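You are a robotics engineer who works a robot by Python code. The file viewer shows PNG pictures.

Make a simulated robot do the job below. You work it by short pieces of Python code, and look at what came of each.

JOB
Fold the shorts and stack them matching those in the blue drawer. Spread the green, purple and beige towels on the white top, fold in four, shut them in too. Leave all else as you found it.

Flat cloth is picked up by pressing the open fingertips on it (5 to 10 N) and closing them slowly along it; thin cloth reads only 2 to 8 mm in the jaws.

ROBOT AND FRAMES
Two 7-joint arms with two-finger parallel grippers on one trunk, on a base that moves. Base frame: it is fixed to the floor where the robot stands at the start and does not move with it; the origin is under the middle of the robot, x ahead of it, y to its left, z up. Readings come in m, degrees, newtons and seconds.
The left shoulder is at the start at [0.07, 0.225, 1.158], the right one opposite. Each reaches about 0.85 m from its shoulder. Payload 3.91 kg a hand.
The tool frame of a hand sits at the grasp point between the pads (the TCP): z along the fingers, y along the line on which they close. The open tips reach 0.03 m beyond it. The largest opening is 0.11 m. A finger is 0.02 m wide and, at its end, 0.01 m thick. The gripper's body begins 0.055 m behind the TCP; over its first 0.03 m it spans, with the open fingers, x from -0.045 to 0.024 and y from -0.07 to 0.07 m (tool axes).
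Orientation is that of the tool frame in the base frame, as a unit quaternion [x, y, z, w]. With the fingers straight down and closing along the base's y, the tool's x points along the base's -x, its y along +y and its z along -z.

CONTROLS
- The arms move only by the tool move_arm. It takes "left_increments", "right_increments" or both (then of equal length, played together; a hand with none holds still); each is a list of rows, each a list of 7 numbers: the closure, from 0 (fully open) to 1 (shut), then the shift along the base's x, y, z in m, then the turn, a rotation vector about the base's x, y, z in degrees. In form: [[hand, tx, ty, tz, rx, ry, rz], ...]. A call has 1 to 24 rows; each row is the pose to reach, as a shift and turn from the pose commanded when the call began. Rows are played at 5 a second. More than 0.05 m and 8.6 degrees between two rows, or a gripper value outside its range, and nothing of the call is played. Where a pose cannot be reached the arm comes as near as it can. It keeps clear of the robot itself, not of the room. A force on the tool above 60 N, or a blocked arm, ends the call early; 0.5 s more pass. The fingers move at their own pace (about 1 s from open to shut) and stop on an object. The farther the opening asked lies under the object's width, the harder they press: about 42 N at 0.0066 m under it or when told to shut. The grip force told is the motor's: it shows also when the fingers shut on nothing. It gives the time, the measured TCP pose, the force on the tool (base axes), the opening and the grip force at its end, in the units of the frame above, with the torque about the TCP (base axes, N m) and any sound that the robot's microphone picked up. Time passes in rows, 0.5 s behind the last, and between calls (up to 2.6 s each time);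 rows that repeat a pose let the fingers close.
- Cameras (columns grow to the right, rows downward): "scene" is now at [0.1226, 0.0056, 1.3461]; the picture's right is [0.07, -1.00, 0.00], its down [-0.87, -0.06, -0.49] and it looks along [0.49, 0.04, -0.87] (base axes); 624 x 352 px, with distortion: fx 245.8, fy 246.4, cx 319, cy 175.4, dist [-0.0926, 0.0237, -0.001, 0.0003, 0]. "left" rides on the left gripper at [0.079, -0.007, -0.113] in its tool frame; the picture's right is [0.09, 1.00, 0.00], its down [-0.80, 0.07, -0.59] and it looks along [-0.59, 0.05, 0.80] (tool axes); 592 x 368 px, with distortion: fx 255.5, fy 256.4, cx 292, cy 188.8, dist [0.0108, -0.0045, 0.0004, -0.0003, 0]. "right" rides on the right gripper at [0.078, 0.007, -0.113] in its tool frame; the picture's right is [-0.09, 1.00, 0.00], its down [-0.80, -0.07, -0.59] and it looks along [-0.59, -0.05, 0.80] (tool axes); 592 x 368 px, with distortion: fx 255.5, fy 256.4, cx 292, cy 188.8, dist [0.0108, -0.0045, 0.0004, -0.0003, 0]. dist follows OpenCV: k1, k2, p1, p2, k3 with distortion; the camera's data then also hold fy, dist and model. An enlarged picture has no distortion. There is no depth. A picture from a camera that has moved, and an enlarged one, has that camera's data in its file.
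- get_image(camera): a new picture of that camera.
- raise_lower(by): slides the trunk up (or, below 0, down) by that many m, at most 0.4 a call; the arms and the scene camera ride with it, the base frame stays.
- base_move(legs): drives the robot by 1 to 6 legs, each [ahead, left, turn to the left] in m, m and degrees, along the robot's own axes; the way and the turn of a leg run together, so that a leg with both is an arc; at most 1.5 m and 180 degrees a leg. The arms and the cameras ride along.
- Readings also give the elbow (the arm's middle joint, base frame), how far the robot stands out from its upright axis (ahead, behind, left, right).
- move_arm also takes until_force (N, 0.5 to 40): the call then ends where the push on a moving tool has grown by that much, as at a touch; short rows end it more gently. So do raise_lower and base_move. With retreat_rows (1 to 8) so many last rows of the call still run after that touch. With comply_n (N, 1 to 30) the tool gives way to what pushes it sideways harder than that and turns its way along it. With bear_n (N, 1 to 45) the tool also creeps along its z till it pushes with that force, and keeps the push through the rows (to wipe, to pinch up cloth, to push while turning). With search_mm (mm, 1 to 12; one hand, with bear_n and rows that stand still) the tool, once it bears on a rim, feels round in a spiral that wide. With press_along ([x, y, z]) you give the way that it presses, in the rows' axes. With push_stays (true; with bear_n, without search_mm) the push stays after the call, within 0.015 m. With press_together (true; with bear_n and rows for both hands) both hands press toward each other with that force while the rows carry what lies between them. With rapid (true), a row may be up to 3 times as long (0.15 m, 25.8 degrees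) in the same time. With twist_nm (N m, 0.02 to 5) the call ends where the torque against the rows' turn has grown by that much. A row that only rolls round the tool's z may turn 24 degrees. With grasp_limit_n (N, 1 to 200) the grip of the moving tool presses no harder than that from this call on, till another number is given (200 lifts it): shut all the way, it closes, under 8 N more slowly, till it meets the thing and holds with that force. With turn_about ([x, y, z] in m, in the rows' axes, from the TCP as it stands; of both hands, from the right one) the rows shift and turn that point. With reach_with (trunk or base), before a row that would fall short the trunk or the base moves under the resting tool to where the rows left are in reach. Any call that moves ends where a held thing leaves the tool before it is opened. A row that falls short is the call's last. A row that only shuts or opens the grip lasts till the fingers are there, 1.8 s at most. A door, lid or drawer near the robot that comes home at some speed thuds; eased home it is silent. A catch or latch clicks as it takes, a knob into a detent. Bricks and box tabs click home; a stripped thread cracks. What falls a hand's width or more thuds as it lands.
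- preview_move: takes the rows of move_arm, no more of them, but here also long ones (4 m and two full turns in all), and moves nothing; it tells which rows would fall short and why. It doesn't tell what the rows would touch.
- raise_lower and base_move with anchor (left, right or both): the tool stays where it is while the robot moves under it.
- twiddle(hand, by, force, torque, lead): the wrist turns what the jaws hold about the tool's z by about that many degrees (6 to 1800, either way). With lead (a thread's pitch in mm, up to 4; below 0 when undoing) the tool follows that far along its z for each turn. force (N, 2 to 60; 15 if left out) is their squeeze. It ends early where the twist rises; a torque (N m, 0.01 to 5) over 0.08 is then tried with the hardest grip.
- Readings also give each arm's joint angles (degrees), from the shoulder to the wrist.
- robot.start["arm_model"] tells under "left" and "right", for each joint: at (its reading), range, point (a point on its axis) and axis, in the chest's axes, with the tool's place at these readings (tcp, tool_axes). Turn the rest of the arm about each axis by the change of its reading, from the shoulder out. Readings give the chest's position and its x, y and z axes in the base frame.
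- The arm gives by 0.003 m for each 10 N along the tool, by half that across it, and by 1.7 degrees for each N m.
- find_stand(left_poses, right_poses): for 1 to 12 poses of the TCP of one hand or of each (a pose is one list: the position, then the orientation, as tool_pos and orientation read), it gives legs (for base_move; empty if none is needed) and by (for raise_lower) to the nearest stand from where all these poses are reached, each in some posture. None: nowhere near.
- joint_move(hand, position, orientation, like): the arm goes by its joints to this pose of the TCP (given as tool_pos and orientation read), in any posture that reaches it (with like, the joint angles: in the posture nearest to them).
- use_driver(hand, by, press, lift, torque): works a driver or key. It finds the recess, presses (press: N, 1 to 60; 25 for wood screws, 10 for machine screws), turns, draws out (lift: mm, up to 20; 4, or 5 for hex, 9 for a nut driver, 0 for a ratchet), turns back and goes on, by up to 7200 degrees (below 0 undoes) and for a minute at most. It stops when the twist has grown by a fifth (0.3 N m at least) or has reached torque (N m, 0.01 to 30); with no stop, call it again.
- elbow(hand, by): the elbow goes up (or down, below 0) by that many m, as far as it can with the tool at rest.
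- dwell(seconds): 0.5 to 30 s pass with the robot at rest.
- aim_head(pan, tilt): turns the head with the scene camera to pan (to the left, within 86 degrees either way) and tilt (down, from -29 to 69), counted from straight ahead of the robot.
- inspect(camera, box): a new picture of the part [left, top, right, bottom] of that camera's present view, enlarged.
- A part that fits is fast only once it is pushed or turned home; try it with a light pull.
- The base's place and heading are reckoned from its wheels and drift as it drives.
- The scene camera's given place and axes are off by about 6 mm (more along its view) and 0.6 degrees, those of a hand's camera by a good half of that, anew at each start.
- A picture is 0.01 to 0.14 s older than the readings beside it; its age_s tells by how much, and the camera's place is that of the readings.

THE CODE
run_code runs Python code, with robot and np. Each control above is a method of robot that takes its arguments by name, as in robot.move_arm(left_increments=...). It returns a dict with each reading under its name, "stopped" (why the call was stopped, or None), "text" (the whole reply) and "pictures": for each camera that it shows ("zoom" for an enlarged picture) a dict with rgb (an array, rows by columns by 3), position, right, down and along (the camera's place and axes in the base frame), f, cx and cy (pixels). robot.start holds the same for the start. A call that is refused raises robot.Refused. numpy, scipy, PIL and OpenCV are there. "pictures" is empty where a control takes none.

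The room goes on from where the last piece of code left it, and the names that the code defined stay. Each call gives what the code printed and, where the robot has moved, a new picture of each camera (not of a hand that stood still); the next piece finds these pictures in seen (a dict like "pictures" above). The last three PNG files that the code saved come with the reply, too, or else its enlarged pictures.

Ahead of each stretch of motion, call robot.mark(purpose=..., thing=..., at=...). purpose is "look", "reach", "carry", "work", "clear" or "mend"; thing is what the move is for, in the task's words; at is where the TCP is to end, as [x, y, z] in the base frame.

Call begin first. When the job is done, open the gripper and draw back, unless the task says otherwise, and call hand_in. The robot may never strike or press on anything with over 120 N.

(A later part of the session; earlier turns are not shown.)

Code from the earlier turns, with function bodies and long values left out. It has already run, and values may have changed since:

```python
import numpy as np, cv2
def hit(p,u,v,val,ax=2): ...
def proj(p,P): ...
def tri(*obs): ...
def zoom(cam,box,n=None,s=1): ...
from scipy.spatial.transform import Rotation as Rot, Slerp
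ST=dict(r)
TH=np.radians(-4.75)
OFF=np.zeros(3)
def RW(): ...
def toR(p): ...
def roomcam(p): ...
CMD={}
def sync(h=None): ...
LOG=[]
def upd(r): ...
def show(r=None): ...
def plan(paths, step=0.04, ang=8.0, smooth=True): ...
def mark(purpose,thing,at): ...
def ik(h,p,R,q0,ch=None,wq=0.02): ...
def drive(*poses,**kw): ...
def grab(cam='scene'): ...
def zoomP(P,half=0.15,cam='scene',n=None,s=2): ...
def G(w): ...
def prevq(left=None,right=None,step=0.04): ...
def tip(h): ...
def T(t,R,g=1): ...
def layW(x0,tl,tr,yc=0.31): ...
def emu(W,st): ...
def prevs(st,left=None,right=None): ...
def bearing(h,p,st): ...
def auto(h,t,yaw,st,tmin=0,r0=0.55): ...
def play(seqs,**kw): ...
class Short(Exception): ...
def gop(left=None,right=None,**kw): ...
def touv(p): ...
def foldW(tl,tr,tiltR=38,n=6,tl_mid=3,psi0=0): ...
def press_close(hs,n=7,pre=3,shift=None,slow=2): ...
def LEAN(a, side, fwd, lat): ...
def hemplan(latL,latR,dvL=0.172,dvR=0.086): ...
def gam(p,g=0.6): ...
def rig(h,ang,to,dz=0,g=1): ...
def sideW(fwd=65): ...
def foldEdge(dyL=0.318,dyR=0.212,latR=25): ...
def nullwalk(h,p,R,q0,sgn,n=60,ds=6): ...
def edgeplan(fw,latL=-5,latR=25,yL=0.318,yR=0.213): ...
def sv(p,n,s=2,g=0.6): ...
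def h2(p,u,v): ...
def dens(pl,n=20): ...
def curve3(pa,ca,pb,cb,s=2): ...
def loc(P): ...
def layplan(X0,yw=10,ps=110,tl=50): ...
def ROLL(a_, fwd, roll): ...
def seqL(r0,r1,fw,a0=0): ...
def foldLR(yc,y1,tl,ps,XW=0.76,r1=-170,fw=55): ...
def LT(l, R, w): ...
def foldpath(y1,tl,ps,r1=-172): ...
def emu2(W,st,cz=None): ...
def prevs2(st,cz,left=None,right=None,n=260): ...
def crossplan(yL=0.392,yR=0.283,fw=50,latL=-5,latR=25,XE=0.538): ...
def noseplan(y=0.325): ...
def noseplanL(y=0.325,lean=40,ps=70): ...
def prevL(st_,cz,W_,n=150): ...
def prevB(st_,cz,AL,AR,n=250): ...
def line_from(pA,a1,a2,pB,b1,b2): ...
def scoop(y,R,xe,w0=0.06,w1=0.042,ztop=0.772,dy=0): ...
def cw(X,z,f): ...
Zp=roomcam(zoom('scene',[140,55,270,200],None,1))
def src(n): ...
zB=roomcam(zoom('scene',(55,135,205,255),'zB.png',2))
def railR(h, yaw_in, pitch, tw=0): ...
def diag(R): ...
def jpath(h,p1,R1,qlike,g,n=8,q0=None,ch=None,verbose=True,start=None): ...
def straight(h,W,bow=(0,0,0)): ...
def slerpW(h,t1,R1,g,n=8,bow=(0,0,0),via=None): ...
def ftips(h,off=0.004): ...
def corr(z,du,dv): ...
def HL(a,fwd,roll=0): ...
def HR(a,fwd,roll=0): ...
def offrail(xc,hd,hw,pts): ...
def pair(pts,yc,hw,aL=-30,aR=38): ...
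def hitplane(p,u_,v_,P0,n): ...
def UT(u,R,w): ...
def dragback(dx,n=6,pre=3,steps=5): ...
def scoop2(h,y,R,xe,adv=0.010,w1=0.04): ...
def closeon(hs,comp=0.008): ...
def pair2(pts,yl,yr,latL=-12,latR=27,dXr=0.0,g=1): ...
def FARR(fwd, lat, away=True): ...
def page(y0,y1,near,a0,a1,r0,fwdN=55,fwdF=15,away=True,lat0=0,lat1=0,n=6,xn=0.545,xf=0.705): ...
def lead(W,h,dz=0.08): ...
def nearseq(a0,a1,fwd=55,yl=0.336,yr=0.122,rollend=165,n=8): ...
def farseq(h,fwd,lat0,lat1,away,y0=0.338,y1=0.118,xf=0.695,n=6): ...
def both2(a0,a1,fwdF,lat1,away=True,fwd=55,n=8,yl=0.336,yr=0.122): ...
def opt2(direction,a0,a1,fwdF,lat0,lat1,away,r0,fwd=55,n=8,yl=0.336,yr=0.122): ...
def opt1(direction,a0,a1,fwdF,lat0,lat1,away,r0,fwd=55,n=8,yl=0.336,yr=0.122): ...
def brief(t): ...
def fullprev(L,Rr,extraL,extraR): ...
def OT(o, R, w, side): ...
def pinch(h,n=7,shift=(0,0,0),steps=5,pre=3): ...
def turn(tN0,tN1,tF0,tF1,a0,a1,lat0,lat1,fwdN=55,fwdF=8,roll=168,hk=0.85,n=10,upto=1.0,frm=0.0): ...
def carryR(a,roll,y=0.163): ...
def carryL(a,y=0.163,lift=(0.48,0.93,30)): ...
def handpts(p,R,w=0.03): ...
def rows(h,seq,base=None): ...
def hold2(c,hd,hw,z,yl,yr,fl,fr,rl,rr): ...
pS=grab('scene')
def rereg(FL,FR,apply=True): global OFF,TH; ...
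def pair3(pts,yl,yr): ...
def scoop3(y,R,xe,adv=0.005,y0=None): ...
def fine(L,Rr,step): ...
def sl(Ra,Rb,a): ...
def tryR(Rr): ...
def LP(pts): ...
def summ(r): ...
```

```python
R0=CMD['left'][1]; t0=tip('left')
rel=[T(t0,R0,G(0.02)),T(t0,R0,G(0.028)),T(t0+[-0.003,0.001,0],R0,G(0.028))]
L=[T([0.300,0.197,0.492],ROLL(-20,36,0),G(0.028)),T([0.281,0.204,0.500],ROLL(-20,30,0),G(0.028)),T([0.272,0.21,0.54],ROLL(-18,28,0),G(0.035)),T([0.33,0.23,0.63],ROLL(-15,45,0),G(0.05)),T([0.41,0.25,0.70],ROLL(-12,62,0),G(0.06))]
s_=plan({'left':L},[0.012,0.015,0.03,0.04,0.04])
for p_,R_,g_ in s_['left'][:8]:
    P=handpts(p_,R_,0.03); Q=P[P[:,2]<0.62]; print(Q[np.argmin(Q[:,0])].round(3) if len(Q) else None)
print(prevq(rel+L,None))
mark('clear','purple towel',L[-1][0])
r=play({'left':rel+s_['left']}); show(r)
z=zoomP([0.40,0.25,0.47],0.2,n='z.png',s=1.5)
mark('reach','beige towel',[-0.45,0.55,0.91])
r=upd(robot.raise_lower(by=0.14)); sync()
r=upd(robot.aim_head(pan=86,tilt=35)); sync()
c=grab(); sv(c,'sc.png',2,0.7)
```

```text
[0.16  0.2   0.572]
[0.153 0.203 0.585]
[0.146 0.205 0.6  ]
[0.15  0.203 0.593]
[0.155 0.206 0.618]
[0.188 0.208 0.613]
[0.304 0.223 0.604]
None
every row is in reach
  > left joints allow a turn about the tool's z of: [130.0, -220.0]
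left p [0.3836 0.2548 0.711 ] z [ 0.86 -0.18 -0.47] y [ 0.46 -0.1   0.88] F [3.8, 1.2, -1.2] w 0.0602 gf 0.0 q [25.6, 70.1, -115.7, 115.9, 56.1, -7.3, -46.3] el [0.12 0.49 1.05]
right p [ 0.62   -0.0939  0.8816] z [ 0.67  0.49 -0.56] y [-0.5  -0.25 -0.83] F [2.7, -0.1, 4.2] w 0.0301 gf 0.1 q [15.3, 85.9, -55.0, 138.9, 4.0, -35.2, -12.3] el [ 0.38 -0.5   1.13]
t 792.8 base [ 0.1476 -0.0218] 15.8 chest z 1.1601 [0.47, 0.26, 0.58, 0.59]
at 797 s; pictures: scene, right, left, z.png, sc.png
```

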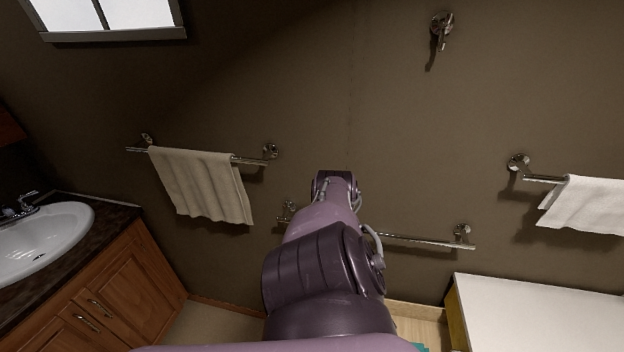

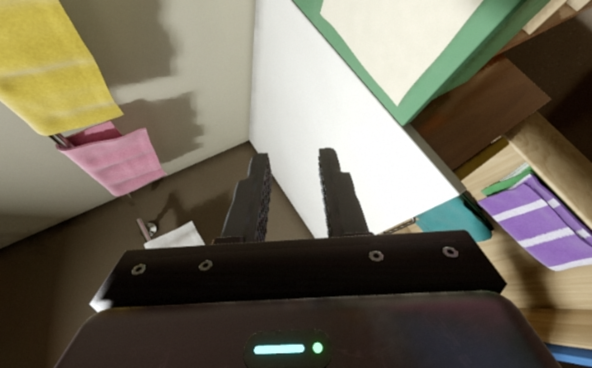

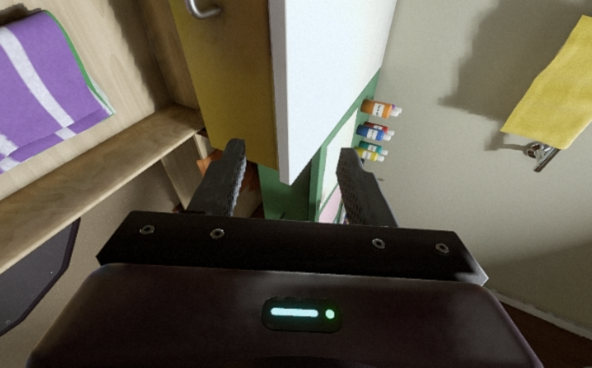

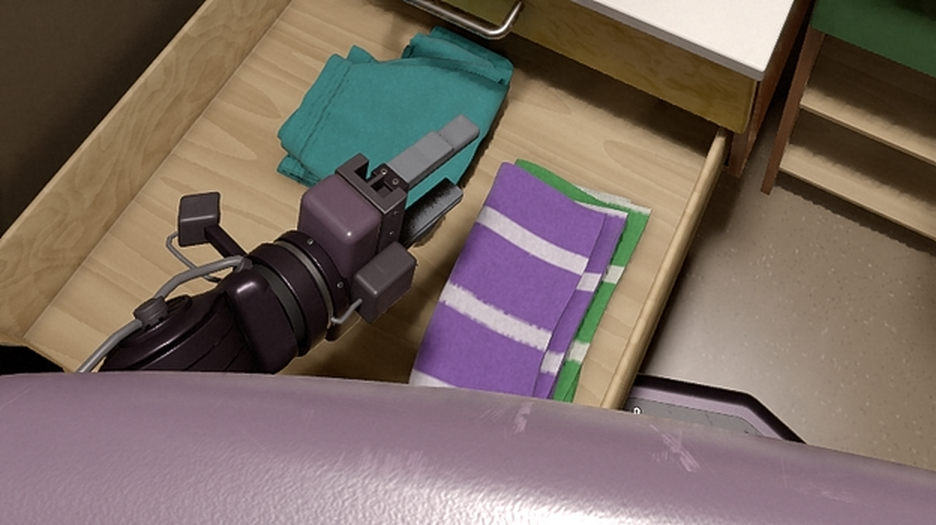

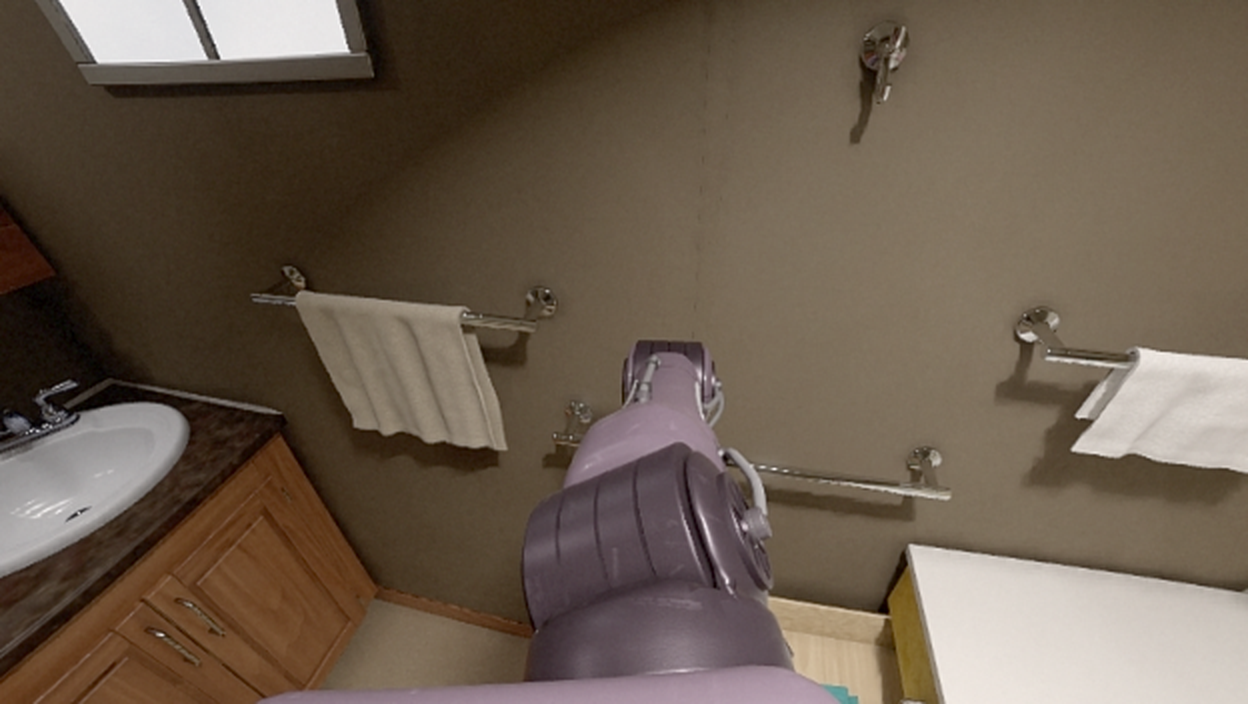

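```python
print('cab floor',hit(c,375/2,598/2,0.0).round(3),hit(c,375/2,598/2,0.65,1).round(3),hit(c,320/2,685/2,0).round(3))
print('counter',hit(c,283/2,415/2,0.65,1).round(3))
zc_=hit(c,283/2,415/2,0.65,1)[2]; print(hit(c,0,655/2,zc_).round(3),hit(c,140/2,545/2,zc_).round(3))
zb=roomcam(zoom('scene',[120,125,285,235])); sv(zb,'zb.png',2,0.6); zBe1=zb
print('wall mounts',hit(c,540/2,302/2,0.65,1).round(3),hit(c,293/2,277/2,0.65,1).round(3))
print('white top corner',hit(c,908/2,546/2,0.76).round(3))
```

```text
cab floor [-0.814  0.678  0.   ] [-0.767  0.65   0.071] [-0.813  0.408  0.   ]
counter [-0.703  0.65   0.846]
[-0.71   0.164  0.846] [-0.699  0.329  0.846]
wall mounts [-0.076  0.65   1.183] [-0.508  0.65   1.185]
white top corner [0.552 0.656 0.76 ]
at 797 s; pictures: zb.png
```

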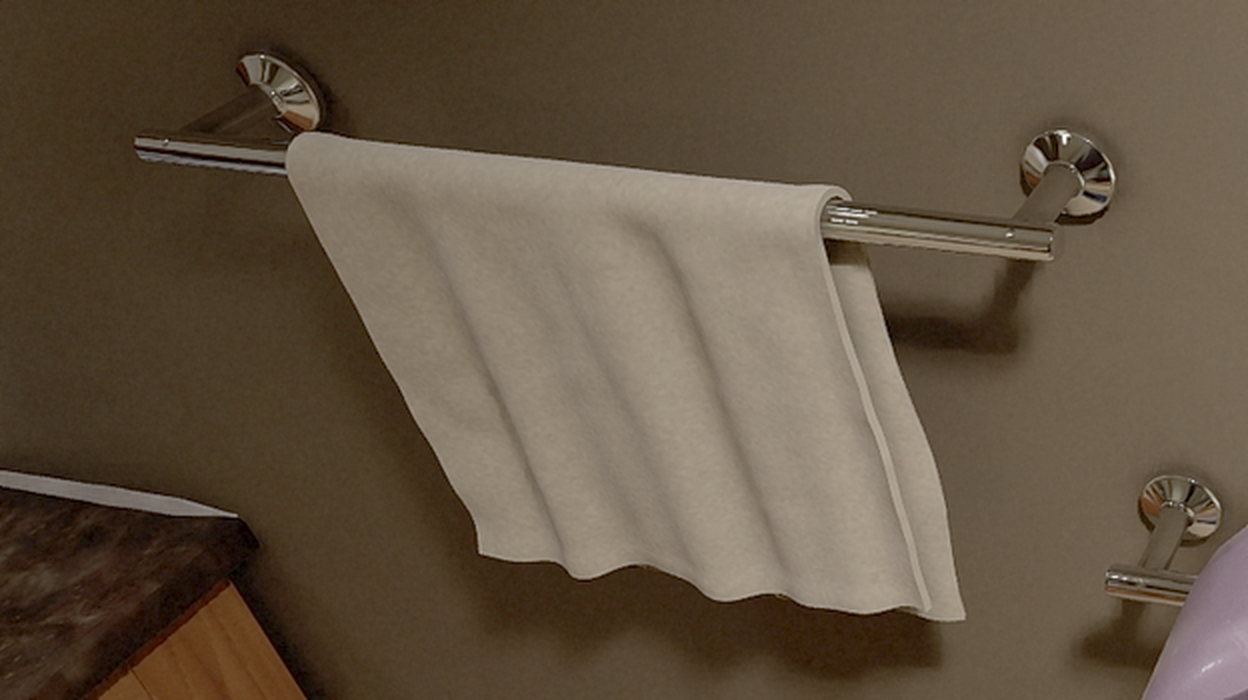

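```python
mark('reach','beige towel',[-0.45,0.55,0.91])
r=drive((0.03,-0.07,70)); show(r)
c=grab(); sv(c,'sc.png',2,0.7)
for u,v in((100,330),(500,330),(320,250)): print(hit(c,u,v,0).round(2))
```

```text
left p [-0.068   0.2753  0.8511] z [ 0.63  0.62 -0.47] y [0.34 0.33 0.88] F [1.1, 4.6, -0.6] w 0.0602 gf 0.1 q [27.1, 70.0, -117.6, 116.2, 56.8, -7.6, -46.3] el [-0.41  0.19  1.19]
right p [0.3525 0.2801 1.022 ] z [-0.04  0.83 -0.56] y [-0.07 -0.56 -0.83] F [0.6, 2.8, 3.7] w 0.0301 gf 0.1 q [17.1, 86.2, -56.6, 139.1, 3.9, -35.2, -11.9] el [ 0.56 -0.15  1.27]
t 800.0 base [ 0.0323 -0.0714] 72.0 chest z 1.299 [0.47, 0.26, 0.58, 0.59]
[-1.06 -0.99  0.  ]
[-0.17  1.22  0.  ]
[-1.14  0.46  0.  ]
at 800 s; pictures: scene, right, left, sc.png
```

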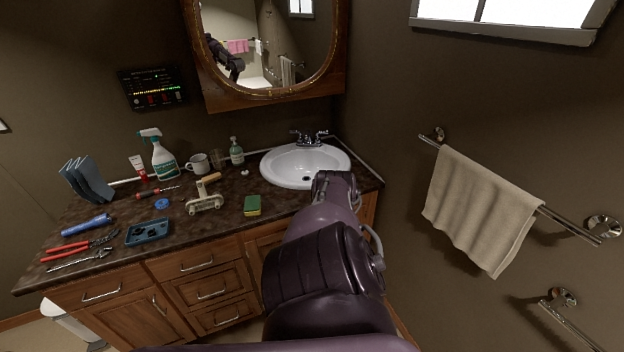

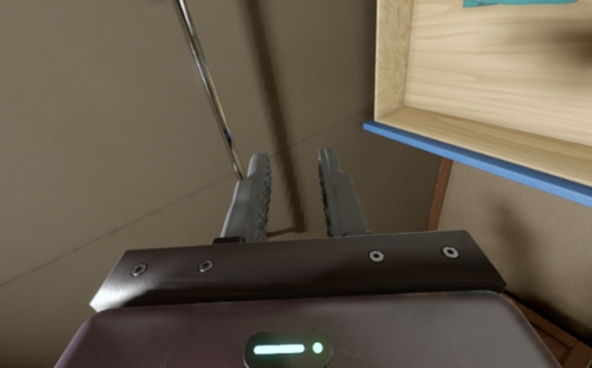

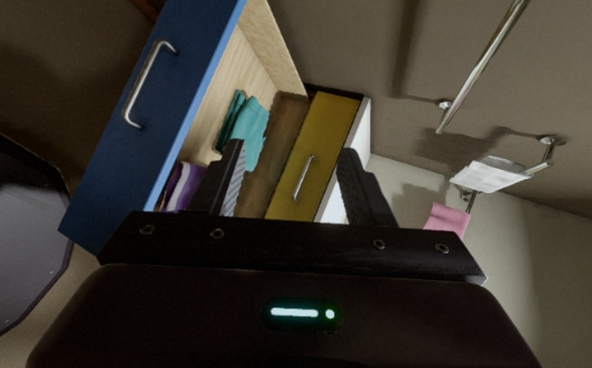

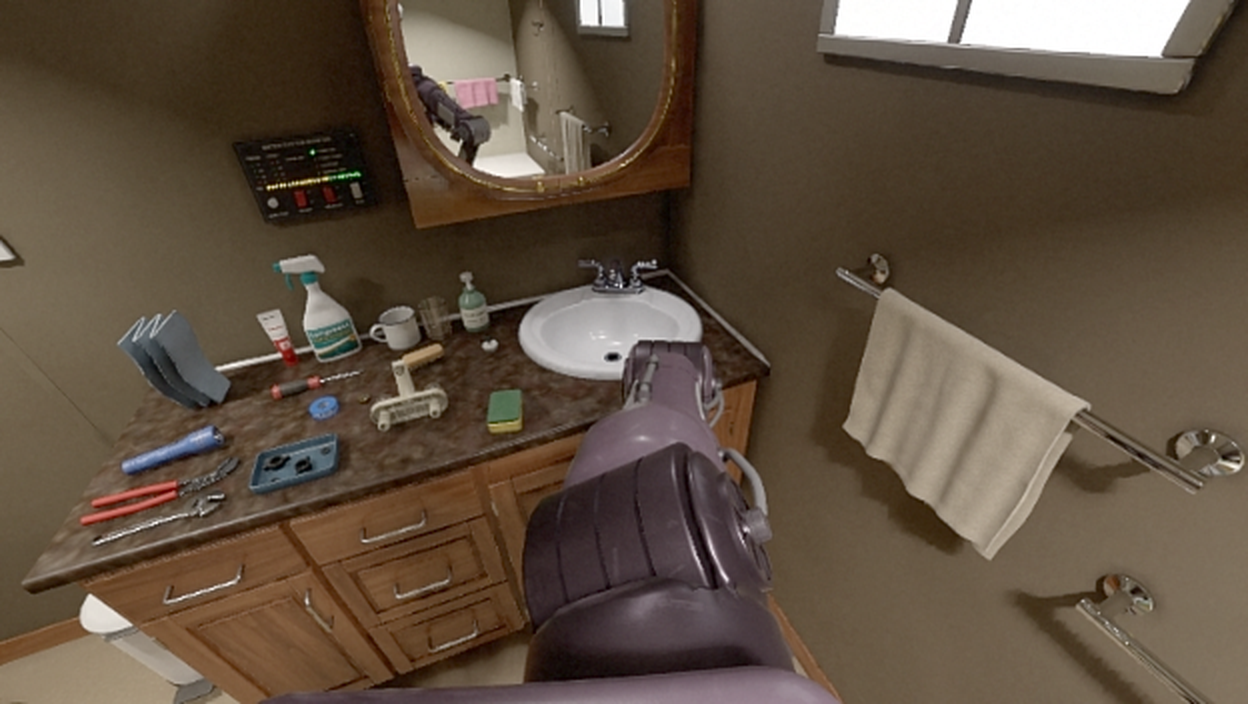

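```python
zBe2=roomcam(zoom('scene',[405,115,625,290])); sv(zBe2,'zb.png',2,0.6)
print(zBe2['rgb'].shape,zBe1['rgb'].shape)
print('counter corner',tri(h2(zBe1,243,520),(c,768/2,368/2)))
for u,v in((25,585),(480,462),(768,372)): print(hit(c,u/2,v/2,0.83).round(3))
print('floor', hit(c,400/2,685/2,0).round(3),hit(c,520/2,632/2,0).round(3))
```

```text
Traceback (most recent call last):
  File "code316", line 1, in <module>
    zBe2=roomcam(zoom('scene',[405,115,625,290])); sv(zBe2,'zb.png',2,0.6)
                 ~~~~^^^^^^^^^^^^^^^^^^^^^^^^^^^
  File "code2", line 32, in zoom
    p=robot.inspect(camera=cam,box=list(box))['pictures']['zoom']
      ~~~~~~~~~~~~~^^^^^^^^^^^^^^^^^^^^^^^^^^
Refused: 625 is not a number from 0 to 624
at 800 s; pictures: none, as the robot has not moved
```

```python
zBe2=roomcam(zoom('scene',[400,115,620,290])); sv(zBe2,'zb.png',2,0.6)
print(zBe2['rgb'].shape,zBe1['rgb'].shape)
print('counter corner',tri(h2(zBe1,243,520),(c,768/2,368/2)))
for u,v in((25,585),(480,462),(768,372)): print(hit(c,u/2,v/2,0.83).round(3))
print('floor', hit(c,400/2,685/2,0).round(3),hit(c,520/2,632/2,0).round(3))
```

```text
(350, 624, 3) (350, 624, 3)
counter corner (array([-1.0315,  0.8596,  0.5926]), [0.002952703473948638, 0.002952703473949054])
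[-0.726 -0.736  0.83 ]
[-0.731 -0.029  0.83 ]
[-0.763  0.632  0.83 ]
floor [-0.781 -0.416  0.   ] [-0.812 -0.063  0.   ]
at 800 s; pictures: zb.png
```

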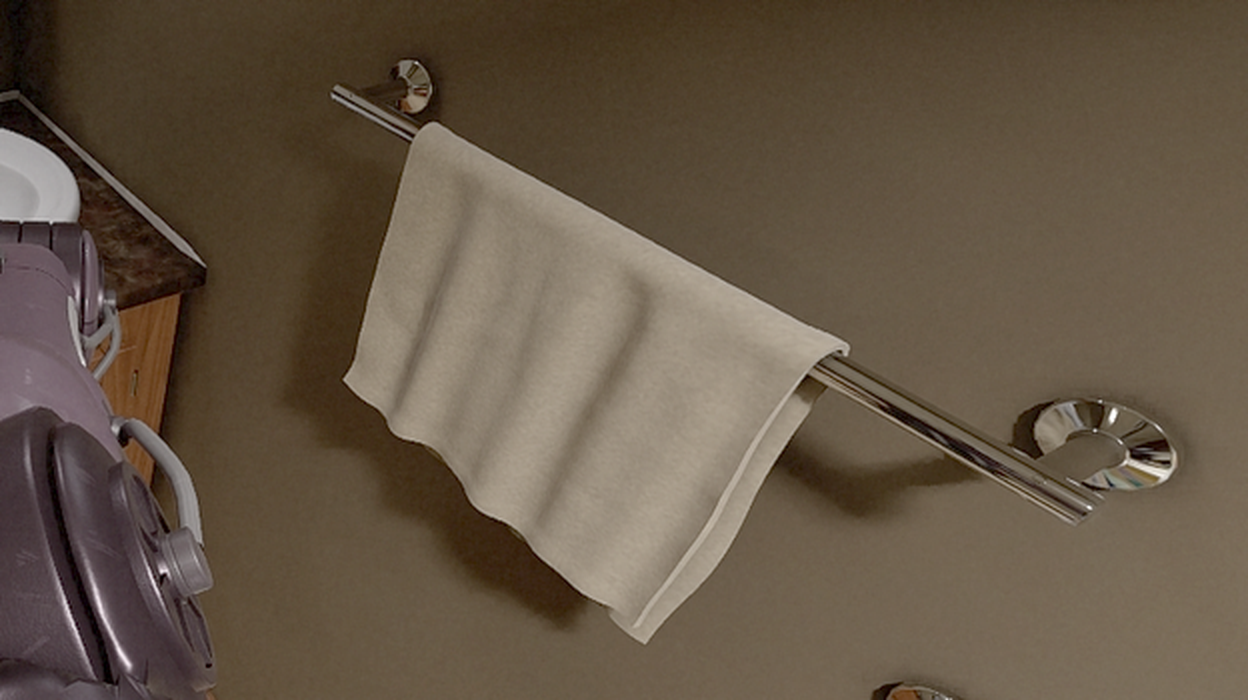

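```python
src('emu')
cL=np.array([-0.473,0.563,0.92]); cR=np.array([-0.196,0.578,0.92])
def railpaths(yl,pl,yr,pr,back=0.065):
    RL_=railR('left',yl,pl); RR_=railR('right',yr,pr)
    tl=cL+0.031*diag(RL_); tr=cR+0.031*diag(RR_)
    return [T(tl-back*RL_[:,2],RL_,G(0.06)),T(tl,RL_,G(0.06))],[T(tr-back*RR_[:,2],RR_,G(0.06)),T(tr,RR_,G(0.06))]
for st in((-0.30,-0.06,90),(-0.30,-0.03,90),(-0.27,-0.03,90),(-0.33,-0.04,90),(-0.22,-0.03,97)):
    for yl,pl,yr,pr in((34,24,40,26),):
        L,Rr=railpaths(yl,pl,yr,pr)
        print(st,yl,prevs2(st,1.30,L,Rr,200))
L,Rr=railpaths(34,24,40,26); print(L[0][0]-0.25*L[0][1][:,2],L[1][0]-0.25*L[1][1][:,2])
```

```text
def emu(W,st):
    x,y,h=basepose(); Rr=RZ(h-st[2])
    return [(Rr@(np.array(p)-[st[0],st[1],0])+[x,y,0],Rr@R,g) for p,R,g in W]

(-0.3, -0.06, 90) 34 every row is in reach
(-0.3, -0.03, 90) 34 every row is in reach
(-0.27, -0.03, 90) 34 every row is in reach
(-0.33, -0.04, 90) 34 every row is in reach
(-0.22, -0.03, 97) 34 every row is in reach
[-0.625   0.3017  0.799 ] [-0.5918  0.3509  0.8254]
at 800 s; pictures: scene
```

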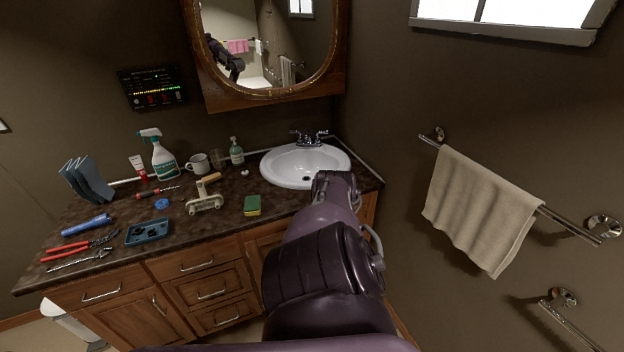

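```python
r=drive((-0.27,-0.04,89.4)); 
r=upd(robot.aim_head(pan=6,tilt=42)); sync(); show(r)
c=grab(); sv(c,'sc.png',2,0.7)
uv=proj(c,[[-0.56,0.58,1.22],[-0.08,0.58,1.22],[-0.52,0.58,0.84],[-0.12,0.58,0.84]]); print(uv)
zBe3=roomcam(zoom('scene',[max(0,int(uv[:,0].min())),max(0,int(uv[:,1].min())),min(624,int(uv[:,0].max())),min(352,int(uv[:,1].max()))])); sv(zBe3,'zb.png',2,0.6)
```

```text
left p [-0.469   0.2583  0.851 ] z [ 0.41  0.78 -0.47] y [0.22 0.42 0.88] F [0.0, 4.4, -1.5] w 0.0602 gf 0.0 q [27.1, 70.0, -117.6, 116.2, 56.7, -7.6, -46.3] el [-0.77  0.07  1.19]
right p [-0.0703  0.3928  1.0218] z [-0.29  0.78 -0.56] y [ 0.11 -0.55 -0.83] F [0.0, 0.9, 4.5] w 0.0301 gf 0.1 q [17.1, 86.1, -56.6, 139.1, 3.9, -35.2, -11.9] el [0.26 0.05 1.27]
t 804.5 base [-0.2652 -0.0417] 90.2 chest z 1.299 [0.47, 0.26, 0.58, 0.59]
[[221.2374 123.8753]
 [429.2929 135.782 ]
 [262.163  223.6767]
 [381.9166 234.2596]]
at 805 s; pictures: scene, right, left, sc.png, zb.png
```

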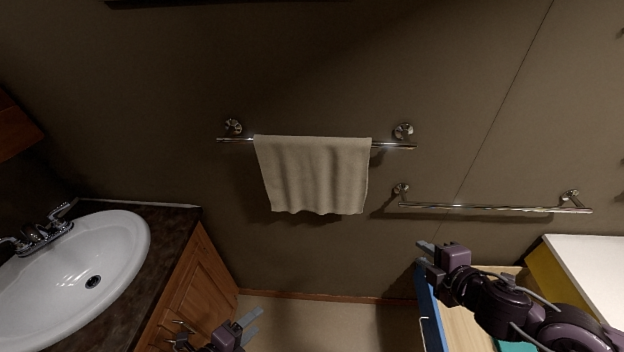

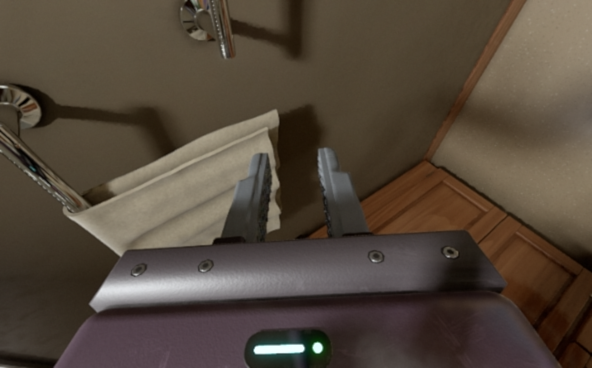

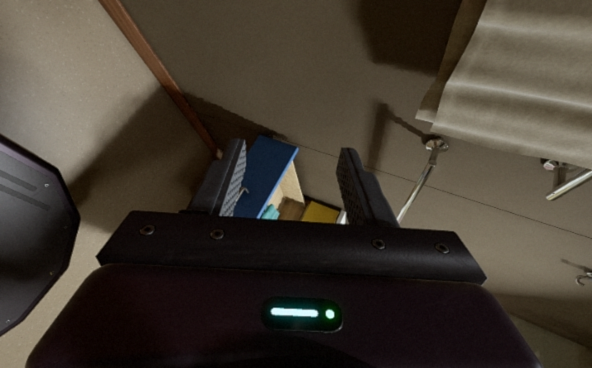

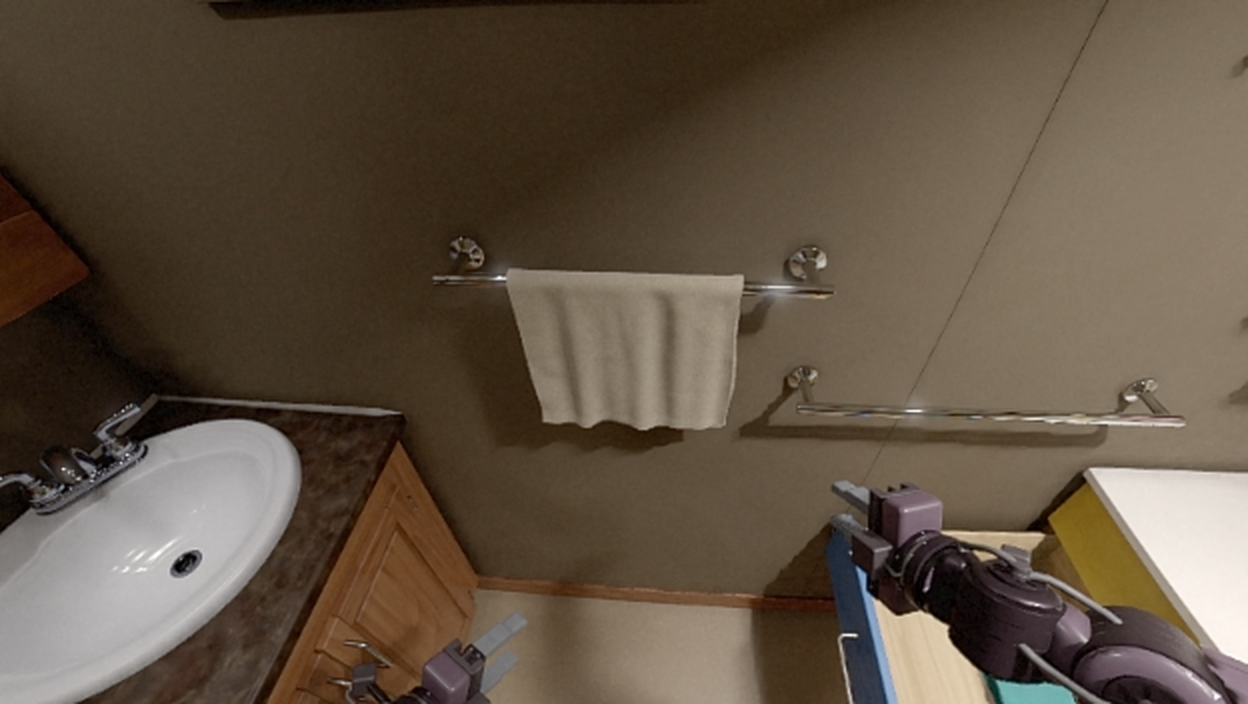

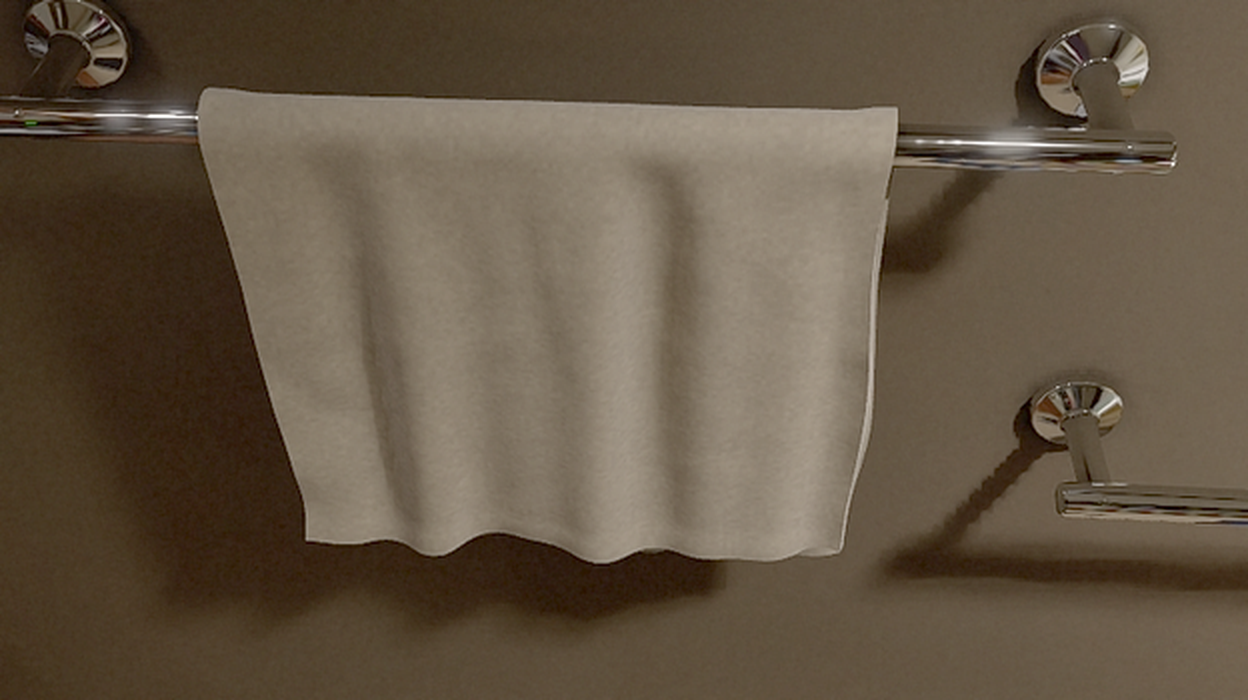

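```python
zr=roomcam(zoom('right',[40,80,320,270])); sv(zr,'zr.png',2,0.55)
zl=roomcam(zoom('left',[400,0,592,185])); sv(zl,'zl.png',2,0.55)
```

```text
at 805 s; pictures: zr.png, zl.png
```

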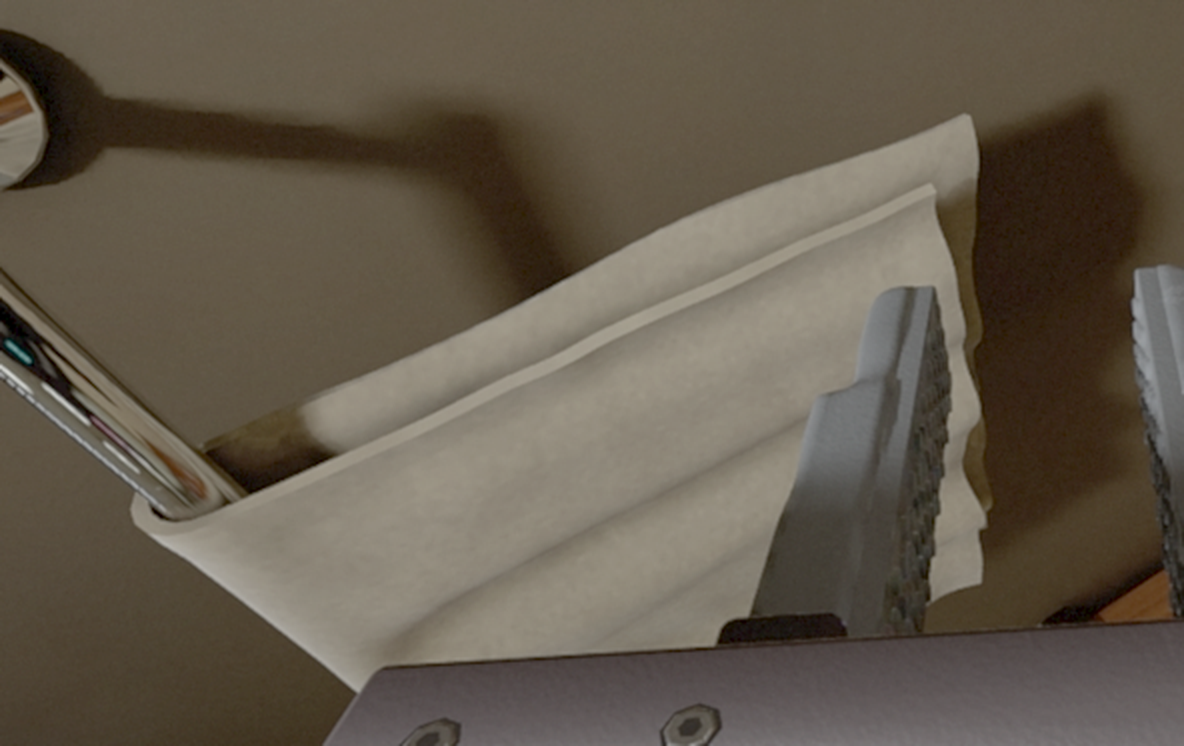

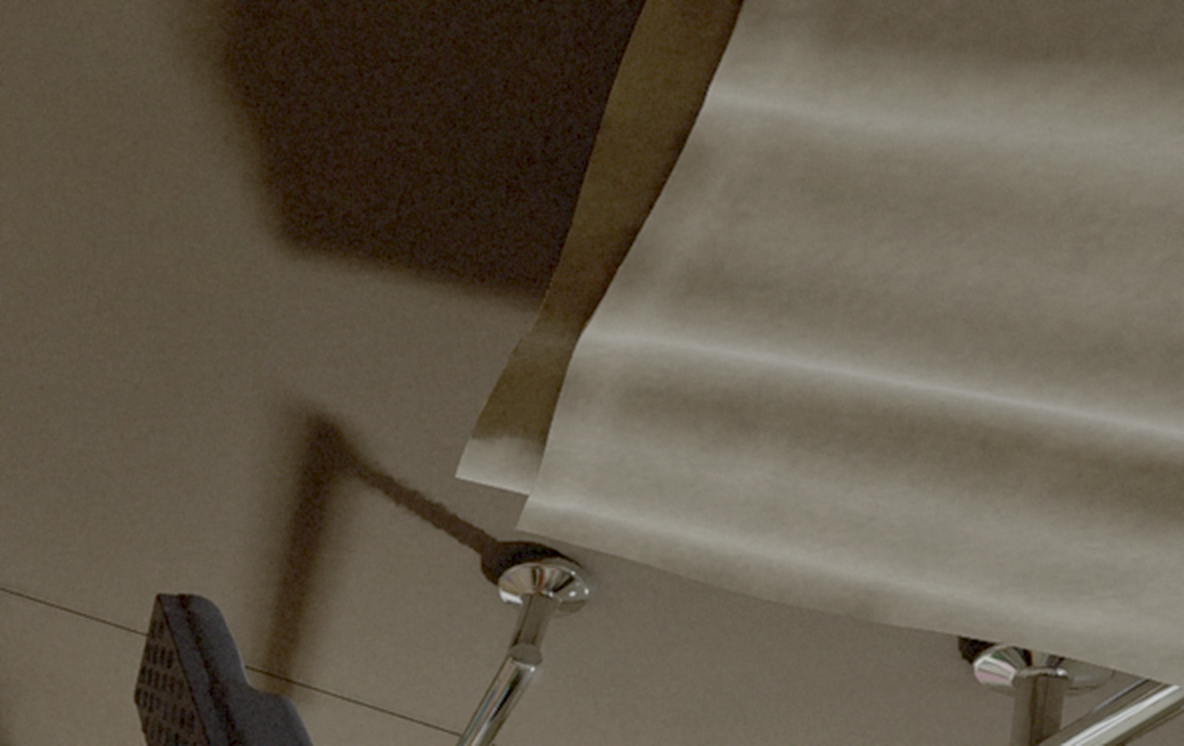

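```python
fR,e=tri(h2(zr,933,190),h2(zl,516,529)); print('front R',fR.round(4),np.round(e,4))
bR,e=tri(h2(zr,968,117),h2(zl,455,477)); print('back R',bR.round(4),np.round(e,4))
print(proj(zBe3,[fR,bR])*2)
uv=proj(zBe3,fR)[0]*2; du,dv=842-uv[0],546-uv[1]; print(du,dv)
zc=corr(zBe3,du,dv)
fL,e=tri(h2(zc,306,542),h2(zr,981,583)); print('front L',fL.round(4),np.round(e,4))
tp,e=tri(h2(zc,897,112),h2(zr,133,505)); print('top R',tp.round(4),np.round(e,4))
print('top L',hit(zc,203/2,92/2,tp[1],1).round(4))
print('mount',tri(h2(zc,1077,412),h2(zl,545,585)))
print('rail end',tri(h2(zc,1057,500),h2(zl,525,655)))
```

```text
front R [-0.2037  0.5734  0.9296] [0.0027 0.0027]
back R [-0.2006  0.5983  0.8979] [0.0028 0.0028]
[[825.1261 573.4305]
 [823.613  574.5309]]
16.87393830005135 -27.430507786098815
front L [-0.4762  0.5513  0.928 ] [0.0027 0.0027]
top R [-0.209   0.5887  1.1854] [0.001 0.001]
top L [-0.4965  0.5887  1.1736]
mount (array([-0.0828,  0.6529,  0.9596]), [0.0007198758180570163, 0.0007198758180569212])
rail end (array([-0.1003,  0.5894,  0.9594]), [0.00026114476790715794, 0.00026114476790709993])
at 805 s; pictures: none, as the robot has not moved
```

```python
cL=fL.copy(); cR=fR.copy()
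L,Rr=railpaths(36,24,40,26,0.07)
print(fine(L[:1],Rr[:1],0.04))
s_=plan({'left':L[:1],'right':Rr[:1]})
for h in s_:
    q=np.array(ST[h+'_joint angles'])
    for i,(p_,R_,g_) in enumerate(s_[h]):
        q,e,ea,P=ik(h,p_,R_,q,None,0.2); Hp=handpts(p_,R_,0.06)
        if i%2==0 or i==len(s_[h])-1: print(h,i,q.round(0),'el',P[3].round(2),'wr',P[5].round(2),'minX',Hp[:,0].min().round(2),'maxY',Hp[:,1].max().round(2))
```

```text
(12, 'every row is in reach')
left 0 [  27.   68. -117.  113.   60.   -6.  -49.] el [-0.76  0.08  1.18] wr [-0.55  0.12  0.93] minX -0.63 maxY 0.32
left 2 [  28.   64. -115.  106.   66.   -2.  -55.] el [-0.75  0.09  1.16] wr [-0.55  0.15  0.91] minX -0.63 maxY 0.35
left 4 [  28.   59. -113.   97.   71.    3.  -59.] el [-0.74  0.1   1.15] wr [-0.56  0.18  0.89] minX -0.64 maxY 0.38
left 6 [  29.   54. -110.   86.   76.    8.  -62.] el [-0.72  0.12  1.13] wr [-0.57  0.21  0.87] minX -0.64 maxY 0.43
left 8 [  29.   47. -107.   72.   81.   14.  -61.] el [-0.7   0.13  1.11] wr [-0.58  0.26  0.85] minX -0.65 maxY 0.47
left 10 [ 26.  39. -97.  54.  84.  25. -59.] el [-0.66  0.14  1.08] wr [-0.6   0.31  0.84] minX -0.66 maxY 0.51
left 11 [ 24.  32. -85.  42.  84.  37. -57.] el [-0.63  0.14  1.06] wr [-0.61  0.34  0.83] minX -0.66 maxY 0.53
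right 0 [ 14.  80. -60. 135.  17. -34. -29.] el [0.25 0.06 1.23] wr [-0.02  0.25  1.1 ] minX -0.12 maxY 0.45
right 2 [ 11.  68. -65. 127.  35. -25. -57.] el [0.23 0.06 1.17] wr [-0.04  0.25  1.05] minX -0.14 maxY 0.46
right 4 [ 11.  58. -69. 115.  44. -11. -71.] el [0.2  0.07 1.13] wr [-0.05  0.26  0.99] minX -0.16 maxY 0.47
right 6 [ 13.  49. -71. 101.  49.   4. -80.] el [0.17 0.08 1.09] wr [-0.05  0.28  0.94] minX -0.18 maxY 0.5
right 8 [ 16.  39. -73.  84.  52.  20. -84.] el [0.14 0.1  1.07] wr [-0.06  0.31  0.89] minX -0.19 maxY 0.52
right 10 [ 19.  28. -72.  63.  57.  38. -86.] el [0.08 0.13 1.04] wr [-0.06  0.35  0.84] minX -0.21 maxY 0.54
right 11 [ 20.  20. -67.  50.  58.  49. -86.] el [0.04 0.14 1.03] wr [-0.06  0.37  0.82] minX -0.22 maxY 0.55
at 805 s; pictures: scene
```

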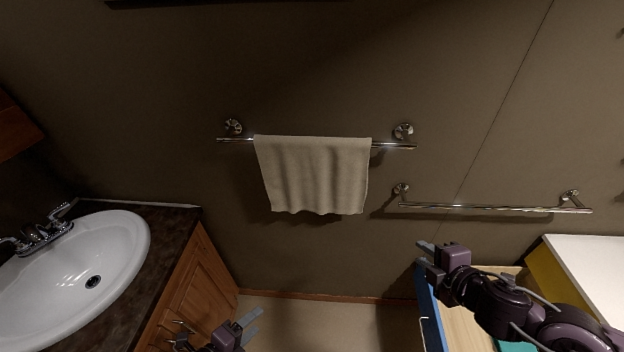

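```python
k=hit(c,404/2,417/2,0.635,1); print(k.round(3),hit(c,268/2,700/2,k[2]).round(3),hit(c,330/2,570/2,k[2]).round(3))
if k[0]<-0.72:
    mark('reach','beige towel',L[1][0])
    r=gop(L[:1],Rr[:1]); show(r)
    zl=roomcam(zoom('left',[170,40,420,230])); sv(zl,'zl.png',2,0.55)
    zr=roomcam(zoom('right',[170,40,420,230])); sv(zr,'zr.png',2,0.55)
    uv=proj(grab(),[[-0.56,0.55,1.02],[-0.12,0.55,1.02],[-0.54,0.5,0.85],[-0.12,0.5,0.85]])
    zs=roomcam(zoom('scene',[int(uv[:,0].min()),int(uv[:,1].min()),int(uv[:,0].max()),int(uv[:,1].max())])); sv(zs,'zs.png',2,0.55)
```

```text
[-0.773  0.635  0.819] [-0.743  0.176  0.819] [-0.754  0.342  0.819]
  > left joints allow a turn about the tool's z of: [110.0, -350.0]
  > right joints allow a turn about the tool's z of: [360.0, -110.0]
left p [-0.5052  0.4781  0.9061] z [0.54 0.74 0.41] y [ 0.59 -0.68  0.45] F [-3.5, 4.9, -1.9] w 0.0602 gf 0.0 q [17.9, 33.1, -70.2, 48.8, 74.6, 47.4, -64.8] el [-0.64  0.12  1.05]
right p [-0.1704  0.5048  0.9039] z [-0.58  0.69  0.44] y [ 0.55  0.73 -0.41] F [-1.2, 2.9, 5.7] w 0.0601 gf 0.1 q [20.2, 20.2, -67.9, 50.0, 58.8, 49.3, -86.0] el [0.05 0.14 1.03]
t 808.1 base [-0.2652 -0.0417] 90.2 chest z 1.2981 [0.6, 0.26, 0.44, 0.39]
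at 808 s; pictures: scene, right, left, zl.png, zr.png, zs.png
```

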